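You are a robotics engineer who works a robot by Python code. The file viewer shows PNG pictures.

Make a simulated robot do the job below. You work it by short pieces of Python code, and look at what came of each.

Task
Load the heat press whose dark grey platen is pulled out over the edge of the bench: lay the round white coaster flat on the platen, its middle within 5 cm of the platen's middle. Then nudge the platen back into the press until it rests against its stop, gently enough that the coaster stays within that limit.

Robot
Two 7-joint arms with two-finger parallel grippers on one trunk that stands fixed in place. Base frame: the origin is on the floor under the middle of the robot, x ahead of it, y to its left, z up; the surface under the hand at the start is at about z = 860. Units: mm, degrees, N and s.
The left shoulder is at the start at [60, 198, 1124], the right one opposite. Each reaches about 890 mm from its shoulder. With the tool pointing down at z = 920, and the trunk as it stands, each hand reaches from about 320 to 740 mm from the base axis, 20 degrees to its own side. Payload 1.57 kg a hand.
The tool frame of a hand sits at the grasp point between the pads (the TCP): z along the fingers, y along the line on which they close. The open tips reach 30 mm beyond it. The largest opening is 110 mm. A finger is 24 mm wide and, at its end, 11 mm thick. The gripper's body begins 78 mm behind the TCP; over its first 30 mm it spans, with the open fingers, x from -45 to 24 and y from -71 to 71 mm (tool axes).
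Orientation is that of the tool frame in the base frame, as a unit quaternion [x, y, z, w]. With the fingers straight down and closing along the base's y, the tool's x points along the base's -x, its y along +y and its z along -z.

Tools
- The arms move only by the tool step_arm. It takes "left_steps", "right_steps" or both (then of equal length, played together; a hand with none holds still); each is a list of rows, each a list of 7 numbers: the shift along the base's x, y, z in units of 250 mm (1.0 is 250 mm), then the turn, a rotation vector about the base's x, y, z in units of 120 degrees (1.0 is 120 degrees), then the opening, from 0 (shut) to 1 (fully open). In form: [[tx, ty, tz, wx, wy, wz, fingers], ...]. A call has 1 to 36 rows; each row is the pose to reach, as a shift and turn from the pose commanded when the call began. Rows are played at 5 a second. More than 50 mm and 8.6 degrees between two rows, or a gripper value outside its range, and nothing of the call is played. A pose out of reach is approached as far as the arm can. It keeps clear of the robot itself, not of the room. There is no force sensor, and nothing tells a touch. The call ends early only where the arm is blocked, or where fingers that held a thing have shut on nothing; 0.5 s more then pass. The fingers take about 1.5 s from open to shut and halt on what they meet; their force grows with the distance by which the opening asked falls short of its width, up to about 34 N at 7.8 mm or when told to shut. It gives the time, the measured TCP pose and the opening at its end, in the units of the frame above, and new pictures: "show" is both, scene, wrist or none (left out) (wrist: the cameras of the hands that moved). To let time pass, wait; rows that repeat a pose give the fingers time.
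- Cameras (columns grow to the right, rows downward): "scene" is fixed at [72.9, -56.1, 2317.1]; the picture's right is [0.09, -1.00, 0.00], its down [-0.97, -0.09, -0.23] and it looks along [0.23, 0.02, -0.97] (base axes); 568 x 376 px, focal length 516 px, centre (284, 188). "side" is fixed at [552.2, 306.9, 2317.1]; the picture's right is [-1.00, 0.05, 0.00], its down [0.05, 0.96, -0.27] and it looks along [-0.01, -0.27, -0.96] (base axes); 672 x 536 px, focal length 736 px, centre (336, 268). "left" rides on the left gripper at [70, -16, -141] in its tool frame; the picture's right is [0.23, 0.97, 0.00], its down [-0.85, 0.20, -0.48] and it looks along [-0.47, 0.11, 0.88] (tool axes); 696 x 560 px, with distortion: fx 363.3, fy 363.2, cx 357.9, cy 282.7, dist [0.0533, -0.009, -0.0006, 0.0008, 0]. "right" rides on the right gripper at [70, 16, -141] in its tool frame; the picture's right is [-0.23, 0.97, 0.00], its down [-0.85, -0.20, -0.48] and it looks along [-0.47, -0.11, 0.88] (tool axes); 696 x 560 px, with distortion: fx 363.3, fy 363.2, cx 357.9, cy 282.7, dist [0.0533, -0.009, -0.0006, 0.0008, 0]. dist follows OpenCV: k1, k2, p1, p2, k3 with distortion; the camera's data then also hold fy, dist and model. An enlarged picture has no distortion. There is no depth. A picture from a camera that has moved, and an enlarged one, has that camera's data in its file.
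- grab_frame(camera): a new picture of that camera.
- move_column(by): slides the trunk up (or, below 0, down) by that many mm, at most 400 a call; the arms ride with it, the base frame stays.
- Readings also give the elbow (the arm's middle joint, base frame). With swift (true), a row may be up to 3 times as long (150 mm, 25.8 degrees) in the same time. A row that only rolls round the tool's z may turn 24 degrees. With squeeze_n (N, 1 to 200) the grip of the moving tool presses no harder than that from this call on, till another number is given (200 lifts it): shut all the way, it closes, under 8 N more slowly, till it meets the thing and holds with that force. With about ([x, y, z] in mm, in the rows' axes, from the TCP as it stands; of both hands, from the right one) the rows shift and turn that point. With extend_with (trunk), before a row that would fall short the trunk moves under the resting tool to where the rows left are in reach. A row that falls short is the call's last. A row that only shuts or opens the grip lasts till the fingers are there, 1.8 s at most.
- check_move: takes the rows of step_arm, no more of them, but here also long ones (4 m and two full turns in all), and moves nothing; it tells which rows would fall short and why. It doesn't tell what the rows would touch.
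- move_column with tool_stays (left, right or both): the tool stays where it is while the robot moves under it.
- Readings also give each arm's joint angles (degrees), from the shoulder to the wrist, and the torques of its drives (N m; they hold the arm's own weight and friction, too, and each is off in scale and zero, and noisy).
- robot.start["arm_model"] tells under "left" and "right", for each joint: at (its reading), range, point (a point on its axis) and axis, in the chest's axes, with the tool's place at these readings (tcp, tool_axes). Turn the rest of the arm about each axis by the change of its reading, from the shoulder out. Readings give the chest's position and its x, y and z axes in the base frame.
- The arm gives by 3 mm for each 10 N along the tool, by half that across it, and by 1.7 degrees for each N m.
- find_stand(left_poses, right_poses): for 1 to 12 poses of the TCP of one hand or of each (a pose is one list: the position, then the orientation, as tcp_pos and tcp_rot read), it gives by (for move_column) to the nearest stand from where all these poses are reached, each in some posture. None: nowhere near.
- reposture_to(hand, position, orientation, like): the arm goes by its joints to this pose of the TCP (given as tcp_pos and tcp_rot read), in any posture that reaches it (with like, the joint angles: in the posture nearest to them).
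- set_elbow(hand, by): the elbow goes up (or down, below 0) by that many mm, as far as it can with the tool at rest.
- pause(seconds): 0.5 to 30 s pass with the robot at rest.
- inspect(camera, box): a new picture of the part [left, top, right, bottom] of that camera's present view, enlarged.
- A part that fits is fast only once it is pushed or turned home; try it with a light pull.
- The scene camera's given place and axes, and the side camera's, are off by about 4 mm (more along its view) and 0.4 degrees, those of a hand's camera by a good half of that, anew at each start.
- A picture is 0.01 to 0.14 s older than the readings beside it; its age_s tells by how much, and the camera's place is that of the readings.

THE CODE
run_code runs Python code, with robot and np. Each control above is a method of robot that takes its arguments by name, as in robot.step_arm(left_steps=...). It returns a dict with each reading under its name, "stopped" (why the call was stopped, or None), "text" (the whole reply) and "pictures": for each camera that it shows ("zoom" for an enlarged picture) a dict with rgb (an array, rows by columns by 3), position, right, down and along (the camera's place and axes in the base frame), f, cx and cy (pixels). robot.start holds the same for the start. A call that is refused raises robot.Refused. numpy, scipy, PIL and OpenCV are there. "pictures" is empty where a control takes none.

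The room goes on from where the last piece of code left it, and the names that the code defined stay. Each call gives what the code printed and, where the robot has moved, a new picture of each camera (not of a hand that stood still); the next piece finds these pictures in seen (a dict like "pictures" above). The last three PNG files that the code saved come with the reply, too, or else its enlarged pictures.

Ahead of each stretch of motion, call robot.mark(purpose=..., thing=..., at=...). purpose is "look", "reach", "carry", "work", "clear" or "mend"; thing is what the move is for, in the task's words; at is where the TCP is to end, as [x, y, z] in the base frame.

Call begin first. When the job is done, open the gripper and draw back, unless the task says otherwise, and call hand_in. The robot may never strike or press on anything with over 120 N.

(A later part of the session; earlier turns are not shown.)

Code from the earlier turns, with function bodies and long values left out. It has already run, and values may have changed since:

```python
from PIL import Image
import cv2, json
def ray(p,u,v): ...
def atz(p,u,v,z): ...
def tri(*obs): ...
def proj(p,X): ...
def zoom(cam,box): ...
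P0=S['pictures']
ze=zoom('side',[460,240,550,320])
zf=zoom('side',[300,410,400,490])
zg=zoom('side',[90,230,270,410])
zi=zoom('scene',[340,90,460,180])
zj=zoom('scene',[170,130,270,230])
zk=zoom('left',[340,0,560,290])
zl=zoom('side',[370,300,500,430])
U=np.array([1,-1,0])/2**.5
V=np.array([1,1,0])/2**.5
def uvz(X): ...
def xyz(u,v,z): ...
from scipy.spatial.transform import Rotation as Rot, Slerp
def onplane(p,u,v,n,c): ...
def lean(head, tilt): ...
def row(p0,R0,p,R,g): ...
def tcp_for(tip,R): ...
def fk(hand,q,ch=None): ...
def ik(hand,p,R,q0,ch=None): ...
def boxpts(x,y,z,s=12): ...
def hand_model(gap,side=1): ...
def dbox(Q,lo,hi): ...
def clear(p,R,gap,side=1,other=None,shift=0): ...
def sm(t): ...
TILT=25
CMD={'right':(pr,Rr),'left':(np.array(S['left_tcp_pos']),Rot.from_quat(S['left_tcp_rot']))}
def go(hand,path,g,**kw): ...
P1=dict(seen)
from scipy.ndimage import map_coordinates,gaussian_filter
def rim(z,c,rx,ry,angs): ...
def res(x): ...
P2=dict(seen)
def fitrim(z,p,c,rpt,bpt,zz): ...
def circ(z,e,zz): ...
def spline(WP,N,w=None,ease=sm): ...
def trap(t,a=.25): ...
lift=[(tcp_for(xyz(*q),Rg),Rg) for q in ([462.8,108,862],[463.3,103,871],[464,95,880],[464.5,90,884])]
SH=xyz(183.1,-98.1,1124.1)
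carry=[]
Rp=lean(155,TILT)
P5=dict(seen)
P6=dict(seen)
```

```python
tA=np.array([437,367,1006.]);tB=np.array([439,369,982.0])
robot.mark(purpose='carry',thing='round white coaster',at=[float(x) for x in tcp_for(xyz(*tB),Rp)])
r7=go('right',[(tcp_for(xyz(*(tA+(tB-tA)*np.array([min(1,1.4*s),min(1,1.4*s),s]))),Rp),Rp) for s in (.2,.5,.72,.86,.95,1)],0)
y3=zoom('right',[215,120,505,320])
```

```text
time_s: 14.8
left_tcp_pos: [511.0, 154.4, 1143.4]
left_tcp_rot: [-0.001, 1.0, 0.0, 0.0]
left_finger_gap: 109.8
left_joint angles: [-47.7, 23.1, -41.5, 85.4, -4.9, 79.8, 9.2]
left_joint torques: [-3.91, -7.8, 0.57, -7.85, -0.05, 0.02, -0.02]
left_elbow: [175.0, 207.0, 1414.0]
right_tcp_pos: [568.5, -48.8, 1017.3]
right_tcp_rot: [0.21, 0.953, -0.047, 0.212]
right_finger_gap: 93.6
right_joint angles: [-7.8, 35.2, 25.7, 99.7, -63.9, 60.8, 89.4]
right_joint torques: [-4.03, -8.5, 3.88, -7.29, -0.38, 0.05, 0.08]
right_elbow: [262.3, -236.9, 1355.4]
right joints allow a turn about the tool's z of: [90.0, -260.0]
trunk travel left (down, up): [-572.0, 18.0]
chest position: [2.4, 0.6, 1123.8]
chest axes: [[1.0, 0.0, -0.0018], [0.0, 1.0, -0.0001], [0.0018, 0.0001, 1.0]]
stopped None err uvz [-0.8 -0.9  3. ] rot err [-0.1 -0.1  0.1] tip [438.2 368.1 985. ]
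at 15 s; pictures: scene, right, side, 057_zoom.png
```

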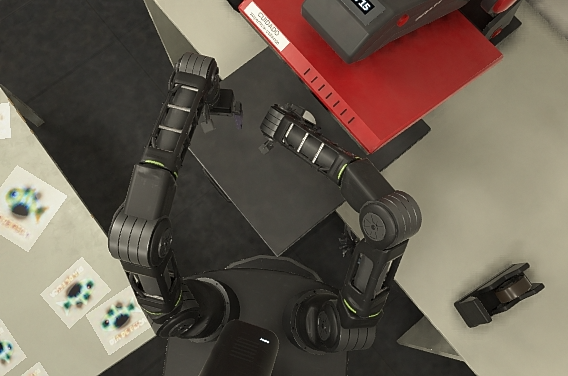

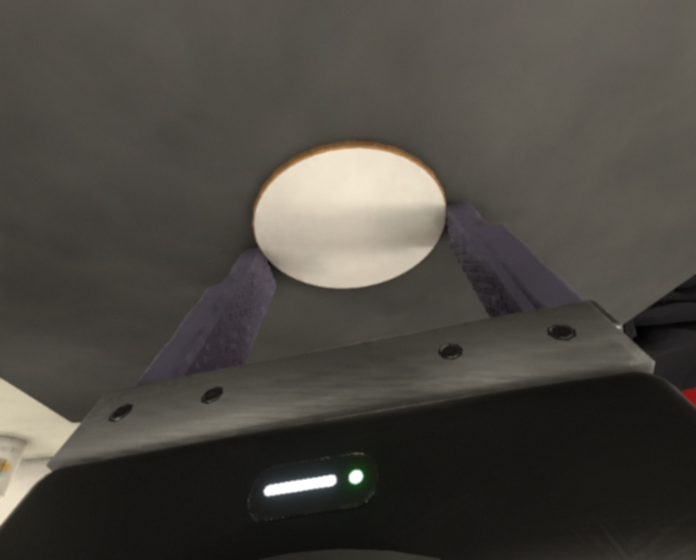

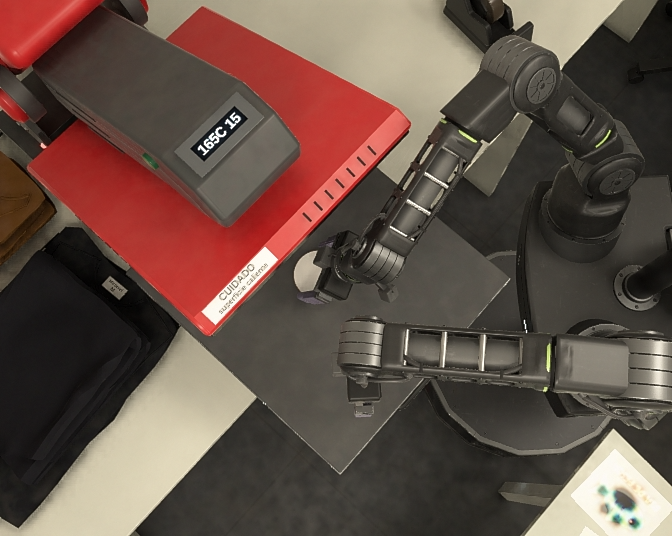

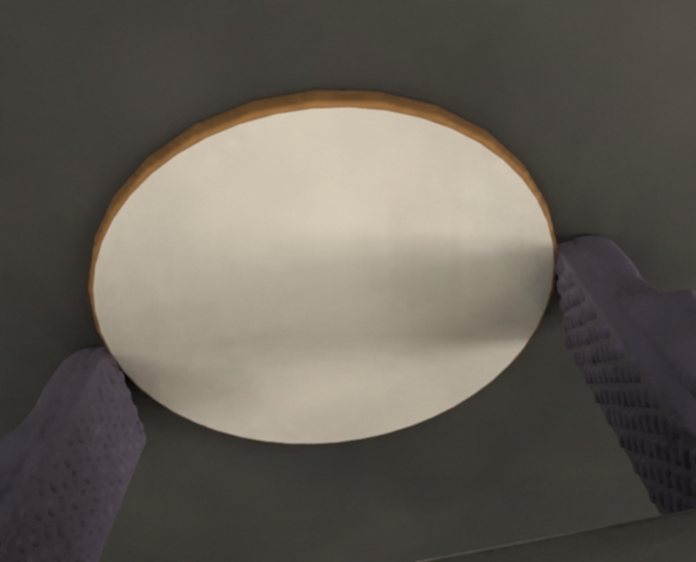

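```python
WPr=np.array([[439,369,982,155],[433,367,1003,155],[400,320,1045,163],[365,190,1070,185]],float)
back=[]
for q in spline(WPr,11,ease=sm):
    R=lean(q[3],TILT);p=tcp_for(xyz(*q[:3]),R);back.append((p,R))
    print(q,round(np.linalg.norm(p-R.apply([0,0,243])-SH)),clear(p,R,110,other=(*CMD['left'],110)))
print(robot.check_move(right_steps=[row(*CMD['right'],p,R,1) for p,R in back])['text'])
```

```text
[437.7 368.8 987.6 155. ] 473 {'platen': 0, 'heat': 37, 'bench': 128, 'other': 34}
[ 433.5  367.2 1001.7  155. ] 474 {'platen': 14, 'heat': 39, 'bench': 142, 'other': 33}
[ 424.4  359.4 1018.   156. ] 467 {'platen': 30, 'heat': 45, 'bench': 158, 'other': 35}
[ 410.3  339.4 1035.1  159.6] 447 {'platen': 47, 'heat': 38, 'bench': 175, 'other': 41}
[ 397.7  314.8 1047.   163.9] 421 {'platen': 59, 'heat': 41, 'bench': 187, 'other': 60}
[ 387.6  289.1 1055.5  168.2] 395 {'platen': 68, 'heat': 45, 'bench': 196, 'other': 79}
[ 378.8  261.7 1062.5  172.9] 370 {'platen': 74, 'heat': 49, 'bench': 202, 'other': 99}
[ 372.1  235.1 1067.   177.4] 346 {'platen': 79, 'heat': 50, 'bench': 207, 'other': 123}
[ 367.9  212.2 1069.3  181.3] 327 {'platen': 81, 'heat': 48, 'bench': 209, 'other': 145}
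[ 365.7  196.  1069.9  184. ] 314 {'platen': 82, 'heat': 47, 'bench': 210, 'other': 161}
[ 365.  190. 1070.  185.] 310 {'platen': 82, 'heat': 47, 'bench': 210, 'other': 168}
every row is in reach
at 15 s; pictures: scene, side
```

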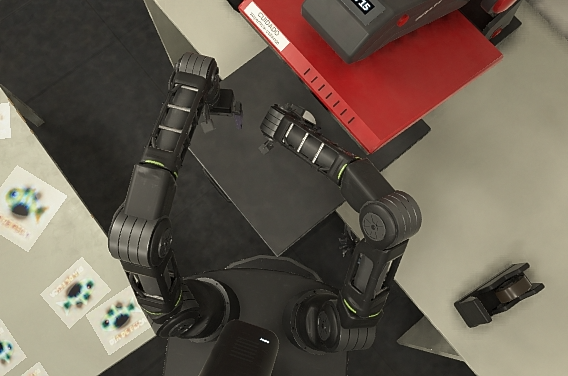

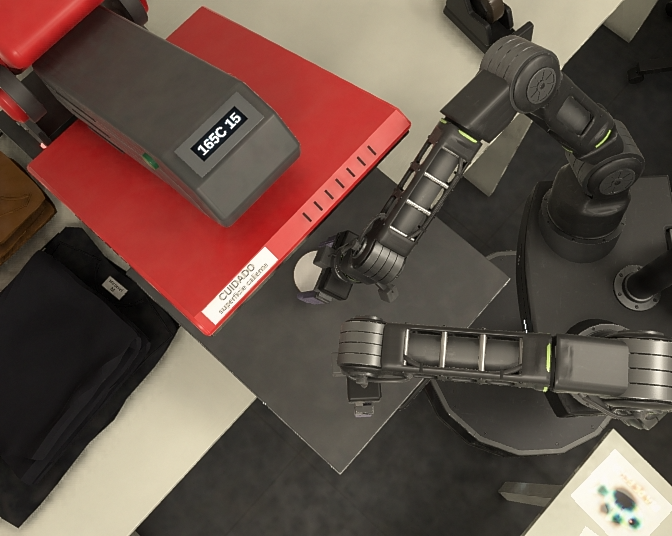

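```python
robot.mark(purpose='clear',thing='round white coaster',at=[float(x) for x in back[-1][0]])
r8=go('right',[CMD['right']]+back,1)
```

```text
time_s: 18.1
left_tcp_pos: [511.0, 154.1, 1143.7]
left_tcp_rot: [-0.001, 1.0, 0.0, -0.001]
left_finger_gap: 109.8
left_joint angles: [-47.5, 23.4, -41.4, 85.1, -4.7, 79.9, 9.1]
left_joint torques: [-4.02, -8.44, 0.55, -7.67, -0.07, 0.03, 0.01]
left_elbow: [176.3, 204.6, 1411.1]
right_tcp_pos: [388.8, -124.2, 1103.7]
right_tcp_rot: [-0.044, 0.975, 0.013, 0.217]
right_finger_gap: 109.8
right_joint angles: [-0.6, -17.0, 25.5, 136.1, -25.8, 45.9, 32.5]
right_joint torques: [-1.04, -1.88, 2.1, -9.72, -0.25, -0.22, 0.05]
right_elbow: [0.3, -285.5, 1416.1]
right joints allow a turn about the tool's z of: [190.0, -220.0]
trunk travel left (down, up): [-572.0, 18.0]
chest position: [0.7, -0.6, 1123.8]
chest axes: [[1.0, 0.0, -0.001], [0.0, 1.0, 0.0001], [0.001, -0.0001, 1.0]]
stopped None err uvz [-1.1 -1.5  1.4] rot err [ 0.4 -0.1  0.2] tip [ 363.8  188.7 1071.4]
at 18 s; pictures: scene, right, side
```

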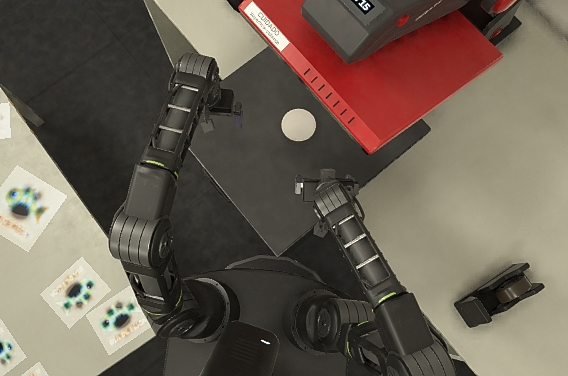

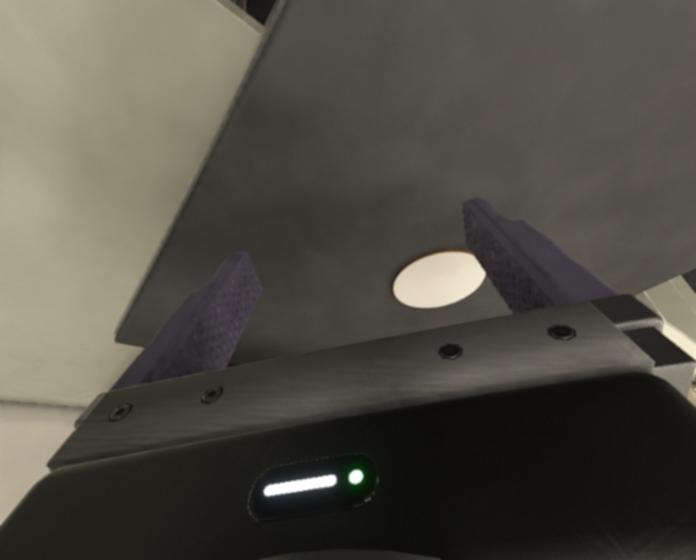

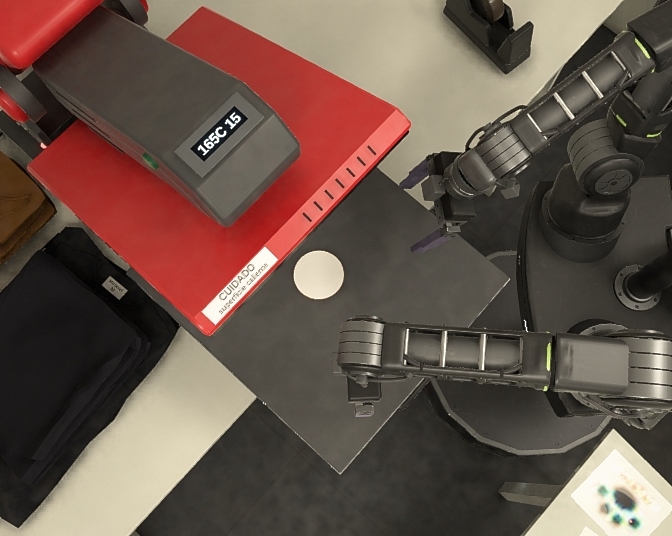

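```python
P8=dict(seen)
ZP=984
cs=uvz(atz(P8['side'],319,274.5,ZP+4));print('coaster side',cs,'scene',uvz(atz(P8['scene'],298,125,ZP+4)))
cor=uvz(np.array([atz(ze,368,260,ZP),atz(zf,270,426,ZP),atz(zg,175,128,ZP),atz(zi,413,165,ZP)]));print(cor,cor.mean(0))
print('now corner',uvz(atz(P8['side'],510,280,ZP)),uvz(atz(P8['side'],340,473,ZP)))
for zz in (930,940,950,960,970):
    print(zz,'scene',[uvz(atz(zj,*q,zz))[:2] for q in [(222,163),(303,264)]],'side',[uvz(atz(zl,*q,zz))[:2] for q in [(213,446),(310,335)]],'left',[uvz(atz(zk,*q,zz))[:2] for q in [(258,0),(320,133)]])
```

```text
coaster side [436.6 363.6 988. ] scene [436.5 369.6 988. ]
[[166.8 129.7 984. ]
 [167.3 603.4 984. ]
 [708.  603.5 984. ]
 [708.6 129.7 984. ]] [437.7 366.5 984. ]
now corner [165.  131.2 984. ] [168.2 602.8 984. ]
930 scene [array([157.7, 443.4]), array([156.7, 345. ])] side [array([155.8, 435.3]), array([155.5, 368. ])] left [array([154.2, 382.6]), array([153.6, 436.8])]
940 scene [array([157.2, 440.3]), array([156.3, 342.6])] side [array([155.9, 436.6]), array([155.6, 369.7])] left [array([155.9, 383.3]), array([155.3, 436. ])]
950 scene [array([156.7, 437.1]), array([155.8, 340.2])] side [array([156. , 437.8]), array([155.8, 371.5])] left [array([157.5, 384. ]), array([156.9, 435.2])]
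960 scene [array([156.2, 434. ]), array([155.3, 337.8])] side [array([156.2, 439.1]), array([155.9, 373.2])] left [array([159.2, 384.8]), array([158.6, 434.4])]
970 scene [array([155.8, 430.9]), array([154.9, 335.4])] side [array([156.3, 440.3]), array([156. , 374.9])] left [array([160.8, 385.5]), array([160.3, 433.6])]
at 18 s; pictures: none, as the robot has not moved
```

```python
LEAD=np.array([-12,0,30.])   # leading corner of the shut fingertips
def tcpL(q,R): return xyz(*q[:3])-R.apply(LEAD)
l0=uvz(CMD['left'][0]+CMD['left'][1].apply(LEAD));print(l0)
WL=np.array([[*l0,180,0],[190,425,1075,157,4],[138,390,1005,138,7.5],[132,385,940,135,8]])
appr=[];gs=[];SHL=np.array([60,198,1124.])
for i,q in enumerate(spline(WL,12)):
    R=lean(q[3],q[4]);p=tcpL(q,R);appr.append((p,R));g=max(0,1-(i+1)/7);gs.append(g)
    print(q,round(np.linalg.norm(p-R.apply([0,0,243])-SHL)),clear(p,R,110,other=(*CMD['right'],110)))
def pushpose(u,z=940):
    R=lean(135,np.interp(u,[160,370],[8,20]));return tcpL([u,385,z],R),R
for u in (156,250,350,390,420,450): print(u,clear(*pushpose(u),0,other=(*CMD['right'],110),shift=u-156))
print(robot.check_move(left_steps=[row(*CMD['left'],p,R,0) for p,R in appr+[pushpose(u) for u in range(150,460,20)]])['text'])
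```

```text
[ 260.9  478.6 1113.7]
[ 256.8  475.4 1112.5  178.7    0.2] 518 {'platen': 124, 'heat': 99, 'bench': 252, 'other': 165}
[ 245.8  466.8 1108.7  175.3    0.8] 501 {'platen': 120, 'heat': 113, 'bench': 248, 'other': 159}
[ 229.7  454.4 1101.5  170.2    1.7] 476 {'platen': 113, 'heat': 135, 'bench': 241, 'other': 152}
[ 210.7  440.1 1090.4  164.     2.8] 446 {'platen': 101, 'heat': 163, 'bench': 229, 'other': 150}
[ 190.9  425.6 1075.7  157.3    3.9] 414 {'platen': 86, 'heat': 194, 'bench': 214, 'other': 149}
[ 169.6  411.1 1056.4  149.8    5.3] 378 {'platen': 66, 'heat': 229, 'bench': 194, 'other': 151}
[ 149.6  398.  1032.2  142.6    6.7] 342 {'platen': 45, 'heat': 258, 'bench': 169, 'other': 160}
[ 138.4  390.3 1006.8  138.2    7.5] 317 {'platen': 31, 'heat': 278, 'bench': 144, 'other': 167}
[134.6 387.2 982.5 136.4   7.8] 302 {'platen': 31, 'heat': 288, 'bench': 119, 'other': 172}
[132.7 385.6 960.8 135.3   7.9] 291 {'platen': 34, 'heat': 292, 'bench': 97, 'other': 175}
[132.  385.  945.6 135.    8. ] 286 {'platen': 35, 'heat': 295, 'bench': 82, 'other': 178}
[132. 385. 940. 135.   8.] 284 {'platen': 36, 'heat': 296, 'bench': 77, 'other': 179}
156 {'platen': 13, 'heat': 272, 'bench': 77, 'other': 158}
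250 {'platen': 14, 'heat': 205, 'bench': 75, 'other': 98}
350 {'platen': 15, 'heat': 136, 'bench': 72, 'other': 65}
390 {'platen': 15, 'heat': 105, 'bench': 72, 'other': 67}
420 {'platen': 15, 'heat': 79, 'bench': 72, 'other': 70}
450 {'platen': 15, 'heat': 55, 'bench': 72, 'other': 80}
every row is in reach
at 18 s; pictures: scene, side
```

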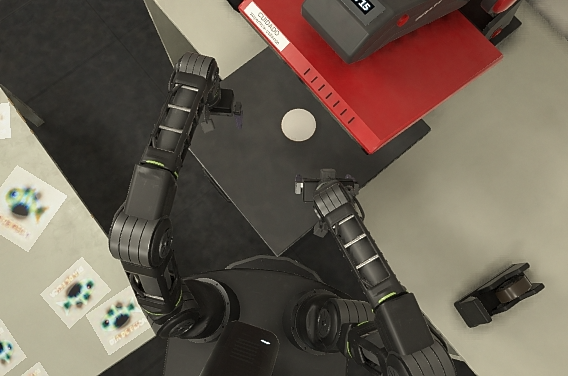

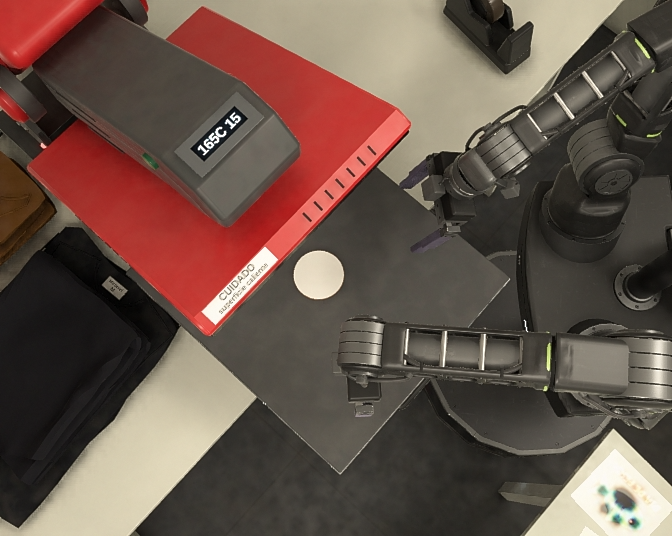

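```python
robot.mark(purpose='reach',thing='dark grey platen',at=[float(x) for x in appr[-1][0]])
r9=go('left',appr,gs)
```

```text
time_s: 21.5
left_tcp_pos: [352.0, 190.5, 970.2]
left_tcp_rot: [0.383, 0.921, -0.026, 0.064]
left_finger_gap: 0.1
left_joint angles: [-49.7, -5.6, -45.4, 141.5, -29.2, 41.3, -19.9]
left_joint torques: [-2.03, -1.48, 2.52, -5.89, -0.06, -0.07, 0.02]
left_elbow: [78.1, 323.9, 1410.0]
right_tcp_pos: [389.5, -123.0, 1103.2]
right_tcp_rot: [-0.043, 0.975, 0.012, 0.217]
right_finger_gap: 109.8
right_joint angles: [-0.6, -17.0, 25.5, 136.0, -25.8, 46.1, 32.4]
right_joint torques: [-1.03, -2.05, 2.01, -9.33, -0.14, -0.34, 0.0]
right_elbow: [0.3, -285.5, 1416.1]
left joints allow a turn about the tool's z of: [180.0, -190.0]
trunk travel left (down, up): [-572.0, 18.0]
chest position: [0.6, 1.4, 1125.1]
chest axes: [[1.0, 0.0, -0.0006], [0.0, 1.0, -0.0002], [0.0006, 0.0002, 1.0]]
stopped None err uvz [-1.7 -1.4  2.2] rot err [ 0.1  0.  -0.2] tip [106.4 383.7 938.8]
at 22 s; pictures: scene, left, side
```

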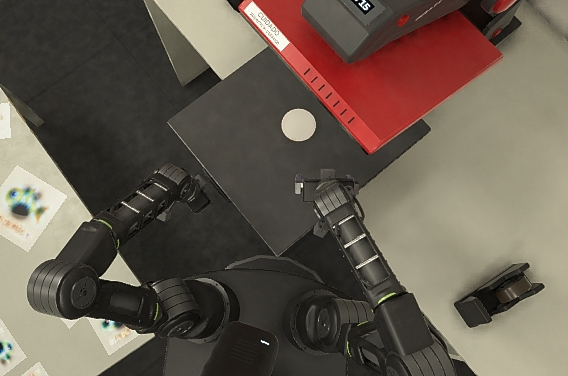

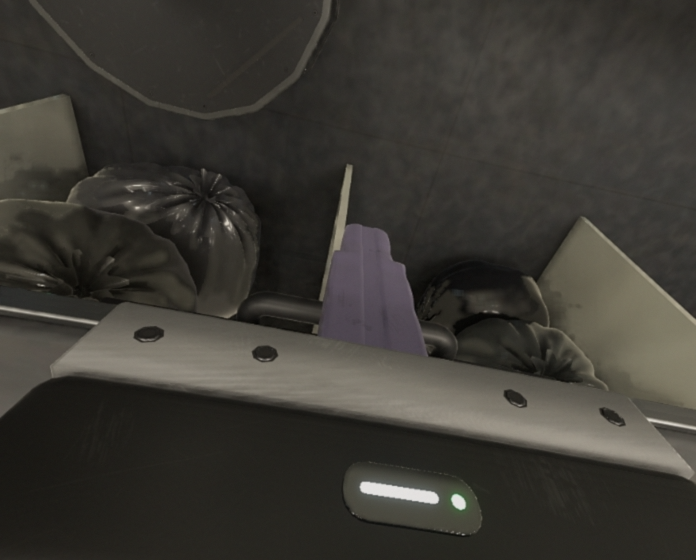

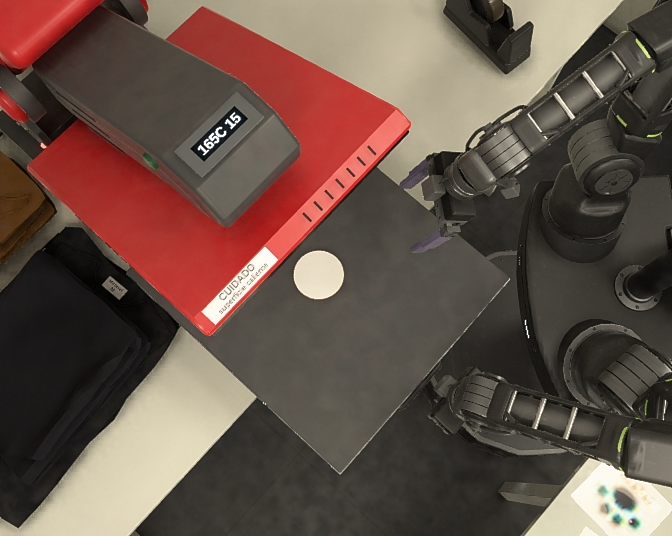

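```python
P9=dict(seen)
L=P9['left'];print('cam',uvz(L['position']))
for q in [(300,307),(432,332),(300,297),(300,317),(240,310),(456,346)]:
    print(q,uvz(onplane(L,*q,U,xyz(162,0,0))))
for q in [(50,317),(50,297),(660,420),(660,402)]:
    print('front',q,uvz(onplane(L,*q,U,xyz(168,0,0))))
w1=zoom('left',[210,250,490,400])
w2=zoom('side',[160,0,260,70])
w3=zoom('side',[0,100,140,280])
```

```text
cam [  24.6  366.7 1100.4]
(300, 307) [162.  360.3 945. ]
(432, 332) [162.  438.2 944.8]
(300, 297) [162.  358.9 936.4]
(300, 317) [162.  361.6 953. ]
(240, 310) [162.  330.3 956.1]
(456, 346) [162.  451.4 952.7]
front (50, 317) [168.  251.9 976.4]
front (50, 297) [168.  244.  964.3]
front (660, 420) [168.  567.  973.5]
front (660, 402) [168.  576.6 960.1]
at 22 s; pictures: 067_zoom.png, 068_zoom.png, 069_zoom.png
```

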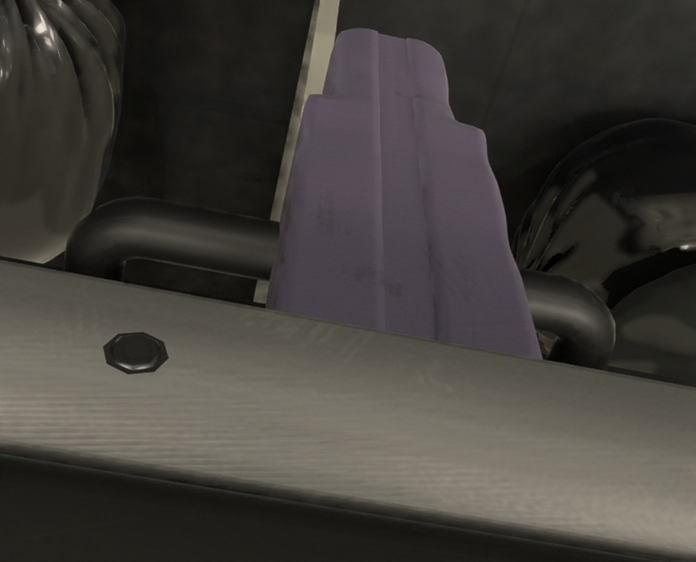

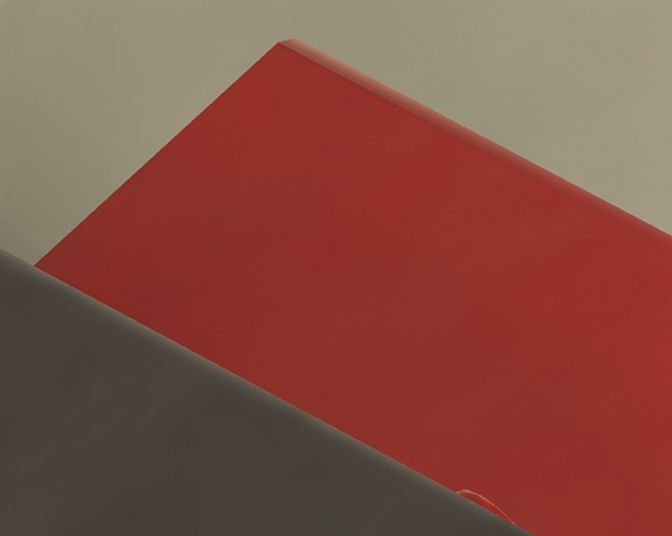

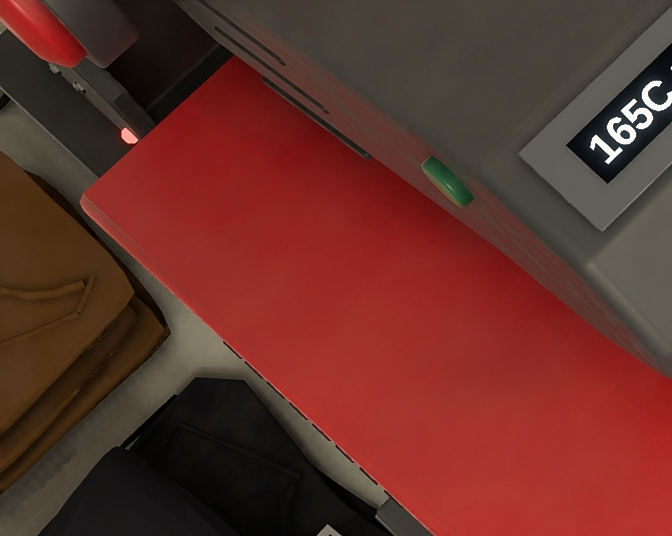

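```python
def enh(p,box,s=2):
    im=(255*(p['rgb'][box[1]:box[3],box[0]:box[2]]/255.)**.55).astype(np.uint8);return cv2.resize(im,None,fx=s,fy=s,interpolation=cv2.INTER_CUBIC)
Image.fromarray(np.vstack([enh(P1['right'],(0,240,696,470)),enh(P5['right'],(0,280,696,510))])).save('under.png')
X,e=tri((P1['right'],411,275),(P5['right'],426,313),(P2['right'],427,326));print('base corner',uvz(X),e)
```

```text
base corner [431.5 224.5 860.9] [0.8839035972616162, 2.057683893179663, 1.551358810320232]
at 22 s; pictures: under.png
```

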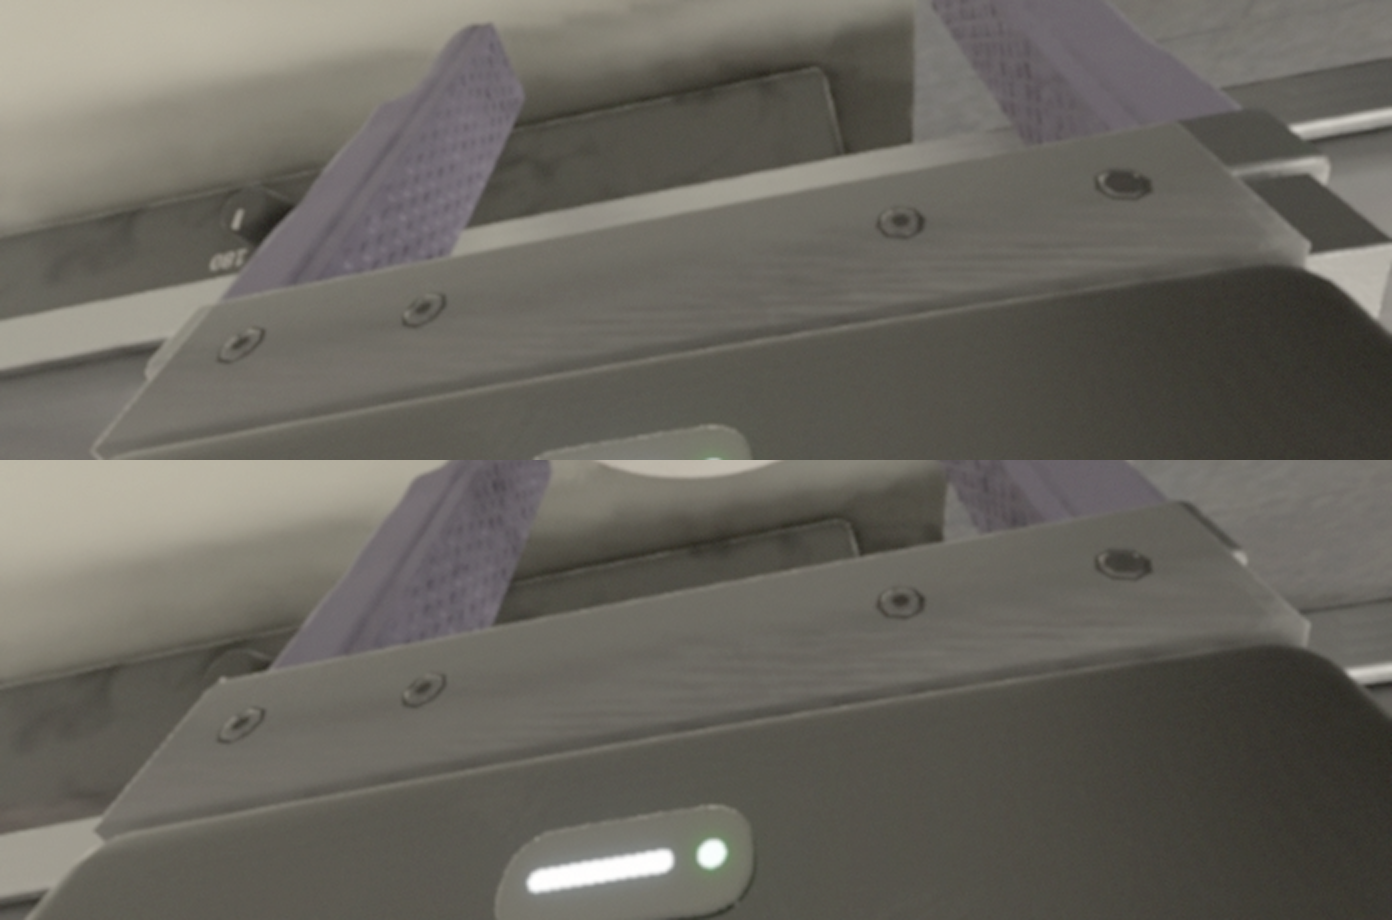

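```python
ZT=930
def pushpose(u,z=ZT):
    R=lean(135,np.interp(u,[170,340],[8,20]));return tcpL([u,388,z],R),R
def force(r,hand='left'):
    q=np.array(r[hand+'_joint angles']);t=np.array(r[hand+'_joint torques'])
    J=np.zeros((3,7))
    for i in range(7):
        d=np.zeros(7);d[i]=.1;a,Ra,_=fk(hand,q+d);b,Rb,_=fk(hand,q-d);J[:,i]=(a+Ra.apply([-12,0,15])-b-Rb.apply([-12,0,15]))/1000/np.radians(.2)
    return t,U@J
def platen_u():
    # front edge of the platen in the side camera, on its free left part
    p=robot.grab_frame(camera='side')['pictures']['side'];return p
def state(r):
    p=np.array(r['left_tcp_pos']);R=Rot.from_quat(r['left_tcp_rot']);t,j=force(r)
    print('lead',uvz(p+R.apply(LEAD)),'torques',t.round(2).tolist(),'per N',j.round(2).tolist())
robot.mark(purpose='work',thing='dark grey platen',at=[float(x) for x in pushpose(390)[0]])
r10=go('left',[pushpose(u,z) for u,z in [(136,936),(144,931),(151,930),(156,930),(160,930),(164,930),(168,930)]],0);state(r10)
```

```text
time_s: 23.3
left_tcp_pos: [379.0, 169.3, 959.5]
left_tcp_rot: [0.383, 0.922, -0.024, 0.062]
left_finger_gap: 0.1
left_joint angles: [-50.1, 5.2, -44.8, 136.8, -19.3, 36.9, -25.3]
left_joint torques: [-3.89, -3.83, 3.25, -7.77, 0.33, -1.35, 0.01]
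left_elbow: [115.5, 280.2, 1419.6]
right_tcp_pos: [389.3, -122.7, 1103.2]
right_tcp_rot: [-0.043, 0.975, 0.012, 0.217]
right_finger_gap: 109.8
right_joint angles: [-0.6, -17.0, 25.5, 136.0, -25.8, 46.1, 32.4]
right_joint torques: [-1.03, -2.49, 1.78, -9.36, -0.15, -0.35, -0.08]
right_elbow: [0.3, -285.5, 1416.1]
left joints allow a turn about the tool's z of: [150.0, -270.0]
trunk travel left (down, up): [-572.0, 18.0]
chest position: [0.3, 1.7, 1125.1]
chest axes: [[1.0, 0.0002, -0.0003], [-0.0002, 1.0, -0.0004], [0.0003, 0.0004, 1.0]]
stopped None err uvz [-3.7 -0.3  1.5] rot err [ 0.4  0.1 -0.1] tip [140.4 387.8 928.2]
lead [164.2 387.8 931.4] torques [-3.89, -3.83, 3.25, -7.77, 0.33, -1.35, 0.01] per N [-0.24, -0.13, 0.24, -0.32, 0.07, -0.23, 0.0]
at 23 s; pictures: scene, left, side
```

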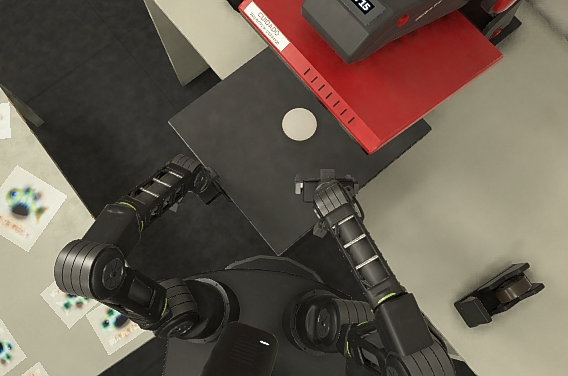

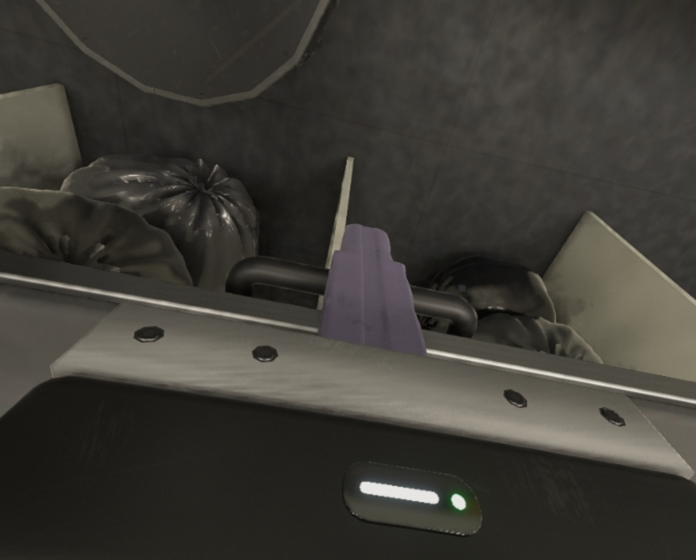

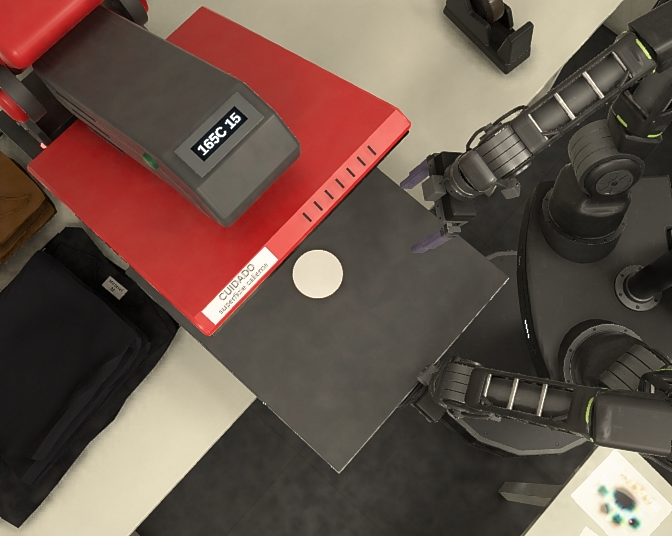

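```python
def front(uguess):
    c=proj(P0['side'],xyz(uguess,560,ZP))[0];z=zoom('side',[int(c[0]-60),int(c[1]-48),int(c[0]+60),int(c[1]+48)])
    g=z['rgb'].astype(float).mean(2);us=np.arange(uguess-30,uguess+20,.2);prof=[]
    for u in us:
        q=proj(z,np.array([xyz(u,v,ZP) for v in np.arange(540,595,2.)]));prof.append(map_coordinates(g,[q[:,1],q[:,0]],order=1).mean())
    return us,np.array(prof),z
us,pf,_=front(170);print('front edge u',us[pf.argmax()])
N=18;uu=168+(345-168)*trap(np.arange(1,N+1)/N)
r11=go('left',[pushpose(u) for u in uu],0);state(r11)
us,pf,_=front(343);print('front edge u',us[pf.argmax()])
```

```text
front edge u 169.59999999999832
time_s: 27.2
left_tcp_pos: [500.0, 48.2, 954.2]
left_tcp_rot: [0.378, 0.91, -0.066, 0.157]
left_finger_gap: 0.1
left_joint angles: [-41.4, 27.5, -29.4, 117.3, 8.7, 26.8, -38.8]
left_joint torques: [-4.59, -10.73, 1.97, -9.97, 0.48, -1.7, 0.03]
left_elbow: [201.5, 192.3, 1399.9]
right_tcp_pos: [389.6, -123.1, 1103.1]
right_tcp_rot: [-0.043, 0.975, 0.012, 0.217]
right_finger_gap: 109.8
right_joint angles: [-0.6, -17.0, 25.5, 135.9, -25.8, 46.1, 32.4]
right_joint torques: [-1.04, -2.15, 2.0, -9.47, -0.2, -0.34, -0.04]
right_elbow: [0.3, -285.5, 1416.1]
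left joints allow a turn about the tool's z of: [190.0, -260.0]
trunk travel left (down, up): [-572.0, 18.0]
chest position: [0.6, 1.2, 1124.7]
chest axes: [[1.0, -0.0001, -0.0006], [0.0001, 1.0, 0.0], [0.0006, 0.0, 1.0]]
stopped None err uvz [-4.  -0.4  0.1] rot err [ 0.2  0.3 -0.1] tip [318.2 387.6 921.9]
lead [340.8 387.6 930. ] torques [-4.59, -10.73, 1.97, -9.97, 0.48, -1.7, 0.03] per N [-0.24, -0.12, 0.24, -0.38, 0.07, -0.19, 0.0]
front edge u 342.7999999999983
at 27 s; pictures: scene, left, side, 072_zoom.png, 074_zoom.png
```

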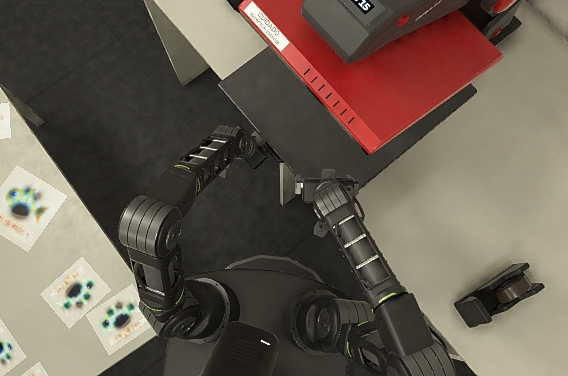

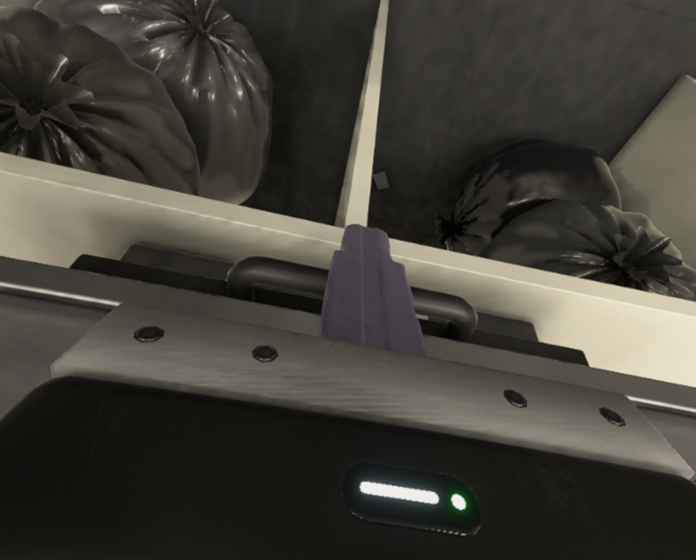

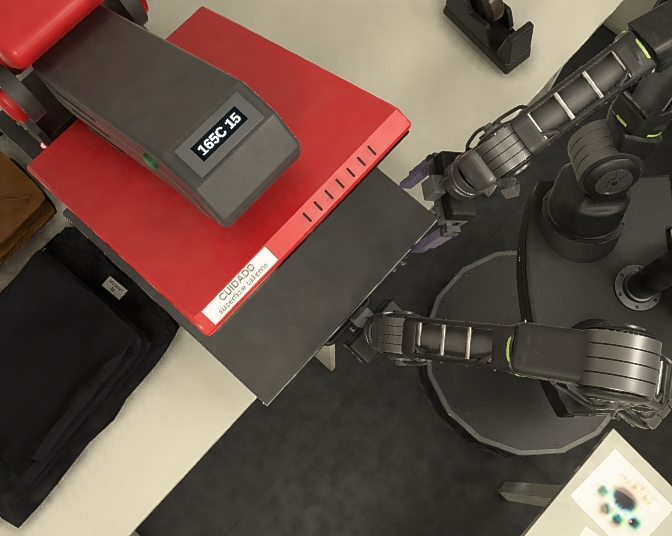

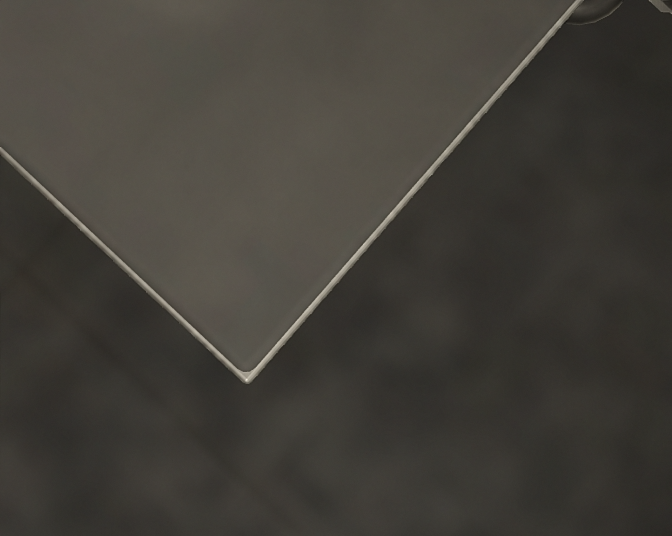

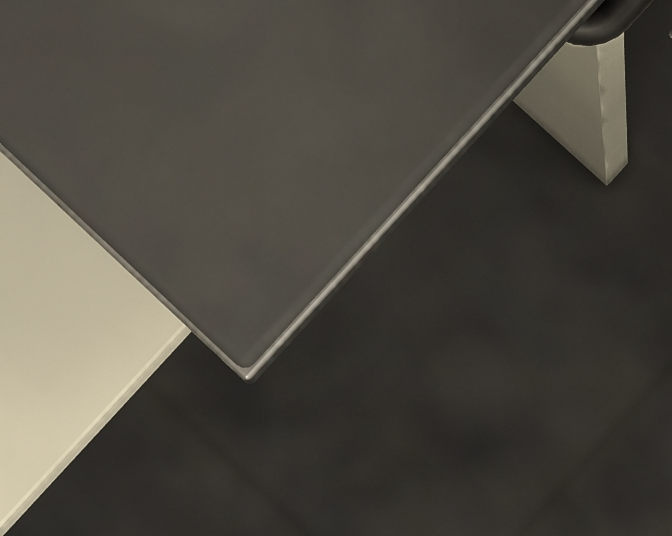

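```python
P11=dict(seen);L=P11['left'];print('cam',uvz(L['position']))
for zz in (900,915,925,935,945):
    print(zz,'bed',[uvz(atz(L,*q,zz)) for q in [(80,255),(583,351)]])
print('base',[uvz(atz(L,*q,859)) for q in [(131,245),(533,322)]])
for vv in (130,150,170,190):
    print(vv,'side beam P1',[uvz(onplane(P1['right'],*q,V,xyz(0,vv,0))) for q in [(0,401),(0,424),(300,338),(500,303)]],'P5',[uvz(onplane(P5['right'],*q,V,xyz(0,vv,0))) for q in [(0,467),(0,498)]])
w4=zoom('left',[0,200,260,340]);w5=zoom('left',[430,270,696,420])
fr=robot.grab_frame(camera='right')['pictures']['right']
w6=zoom('right',[230,260,480,400])
```

```text
cam [ 205.6  372.1 1063.2]
900 bed [array([412.1, 216.4, 900. ]), array([408.8, 577.6, 900. ])]
915 bed [array([393.1, 230.7, 915. ]), array([390.1, 558.7, 915. ])]
925 bed [array([380.4, 240.3, 925. ]), array([377.6, 546.1, 925. ])]
935 bed [array([367.8, 249.8, 935. ]), array([365.2, 533.5, 935. ])]
945 bed [array([355.1, 259.4, 945. ]), array([352.7, 520.9, 945. ])]
base [array([439.1, 222.1, 859. ]), array([433.6, 563.6, 859. ])]
130 side beam P1 [array([673.2, 130. , 960.3]), array([665.6, 130. , 973.8]), array([501. , 130. , 957.2]), array([397.7, 130. , 958.6])] P5 [array([657.6, 130. , 958. ]), array([649.5, 130. , 972.3])]
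150 side beam P1 [array([701.2, 150. , 948.9]), array([692.6, 150. , 964.2]), array([507.9, 150. , 945.6]), array([392. , 150. , 947.1])] P5 [array([683., 150., 951.]), array([674. , 150. , 966.9])]
170 side beam P1 [array([729.2, 170. , 937.6]), array([719.7, 170. , 954.5]), array([514.8, 170. , 933.9]), array([386.3, 170. , 935.6])] P5 [array([708.4, 170. , 943.9]), array([698.4, 170. , 961.6])]
190 side beam P1 [array([757.2, 190. , 926.3]), array([746.7, 190. , 944.9]), array([521.7, 190. , 922.2]), array([380.5, 190. , 924.1])] P5 [array([733.9, 190. , 936.9]), array([722.9, 190. , 956.3])]
at 27 s; pictures: 076_zoom.png, 077_zoom.png, 079_zoom.png
```

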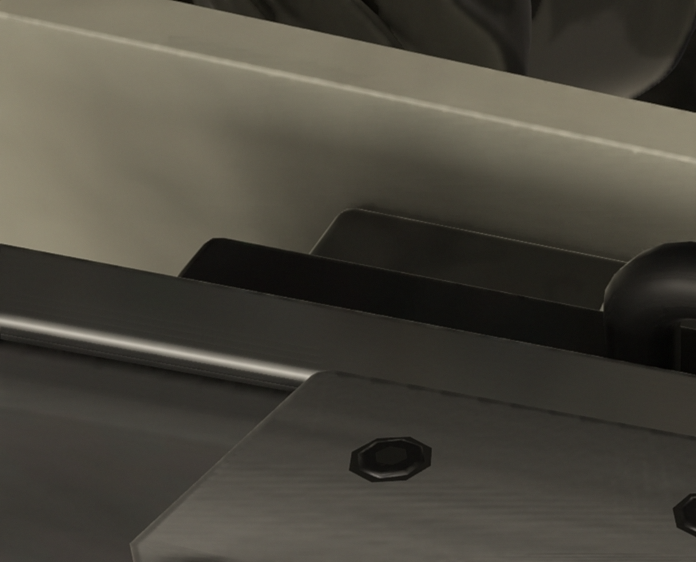

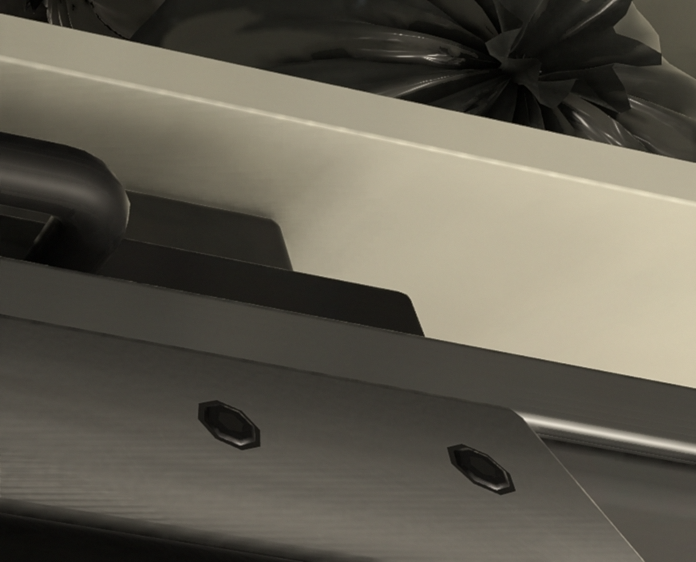

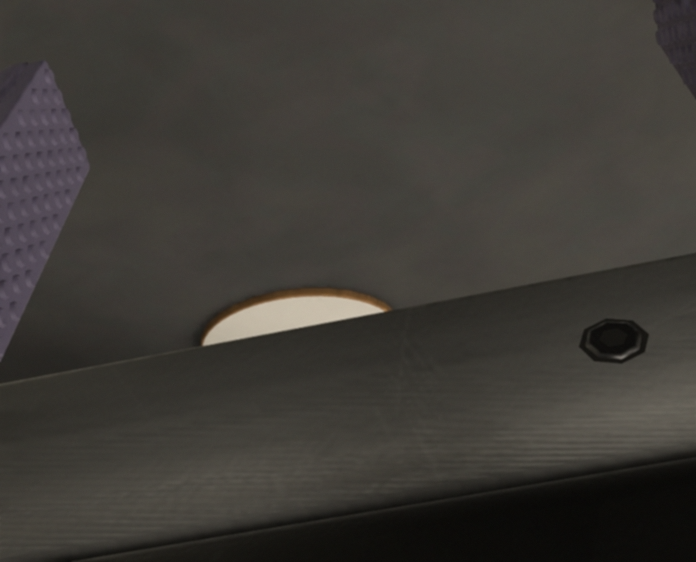

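```python
print('coaster near edge',uvz(atz(w6,300,295,988)))
ucur=345.
def nudge(du):
    global ucur
    p0,R0=CMD['left'];path=[pushpose(ucur+du*s) for s in (.5,1)]
    r=robot.step_arm(left_steps=[[float(x) for x in row(p0,R0,p,R,0)] for p,R in path]);CMD['left']=path[-1];ucur+=du
    p=np.array(r['left_tcp_pos']);R=Rot.from_quat(r['left_tcp_rot']);ld=uvz(p+R.apply(LEAD));t=r['left_joint torques']
    print(ucur,'lead',ld,'lag',round(ucur-ld[0],1),'torques',t,r['stopped'])
    return r,(t[5]<-2.7 or ucur-ld[0]>6 or r['stopped'] is not None)
for i in range(2):
    r12,hit=nudge(8)
    if hit:break
w7=zoom('left',[0,200,260,340]);w8=zoom('left',[430,270,696,420])
```

```text
coaster near edge [575.8 339.8 988. ]
353.0 lead [348.6 387.  930. ] lag 4.4 torques [-5.41, -10.77, 2.39, -9.42, 0.51, -1.53, 0.03] None
361.0 lead [356.2 387.6 929.5] lag 4.8 torques [-5.3, -11.12, 2.0, -9.82, 0.51, -1.45, 0.01] None
at 29 s; pictures: scene, left, side, 082_zoom.png, 083_zoom.png
```

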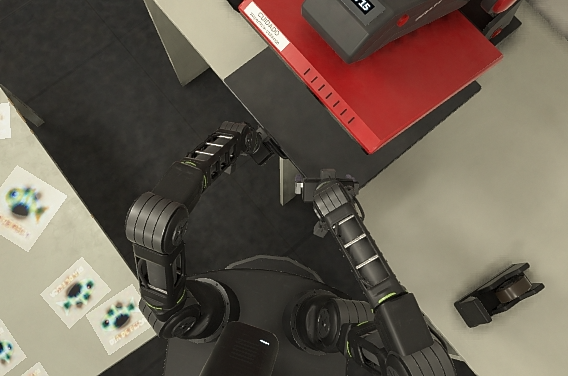

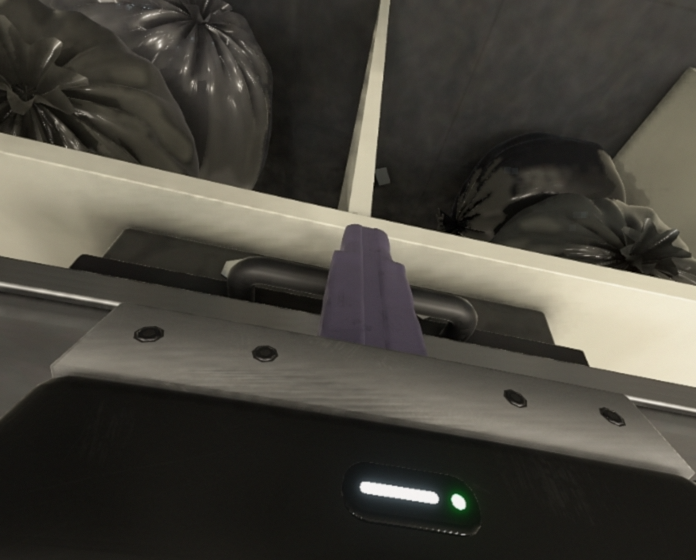

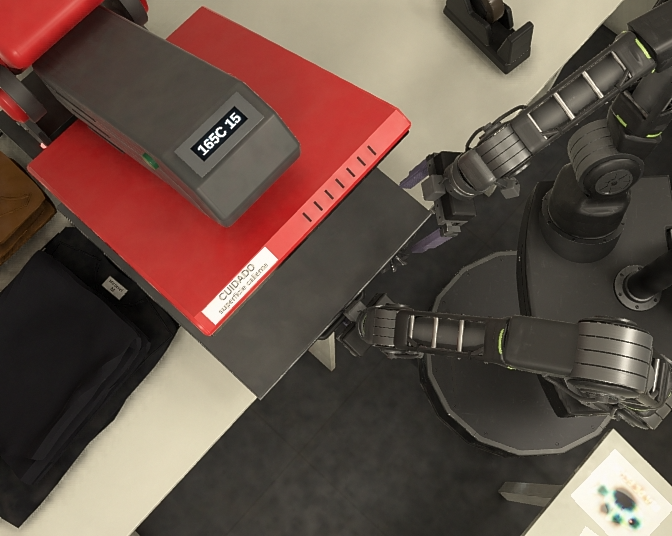

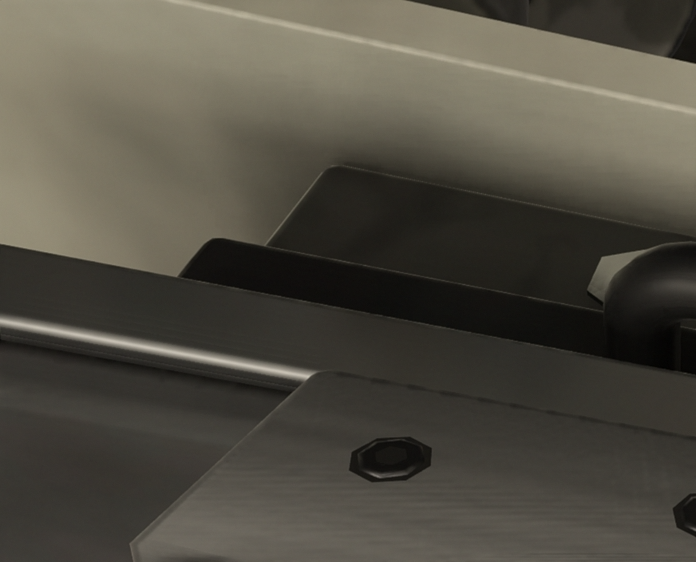

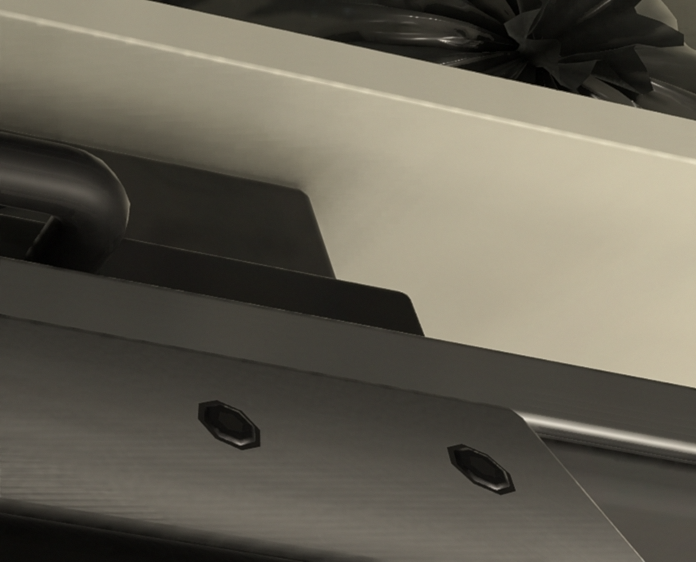

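```python
robot.mark(purpose='work',thing='dark grey platen',at=[float(x) for x in pushpose(400)[0]])
while ucur<415:
    r13,hit=nudge(8)
    if hit:break
us,pf,_=front(ucur-3);print('front edge u',us[pf.argmax()])
```

```text
369.0 lead [364.5 387.4 929.8] lag 4.5 torques [-5.01, -11.18, 2.04, -9.81, 0.5, -1.53, 0.0] None
377.0 lead [372.5 387.  930.2] lag 4.5 torques [-5.15, -11.56, 1.66, -9.59, 0.51, -1.58, 0.01] None
385.0 lead [382.2 387.9 929.1] lag 2.8 torques [-5.87, -11.86, 2.21, -10.1, 0.53, -1.45, 0.01] None
393.0 lead [382.6 388.1 928. ] lag 10.4 torques [-7.33, -12.63, 3.81, -14.12, 1.17, -3.44, 0.01] None
front edge u 368.9999999999995
at 32 s; pictures: scene, left, side, 089_zoom.png
```

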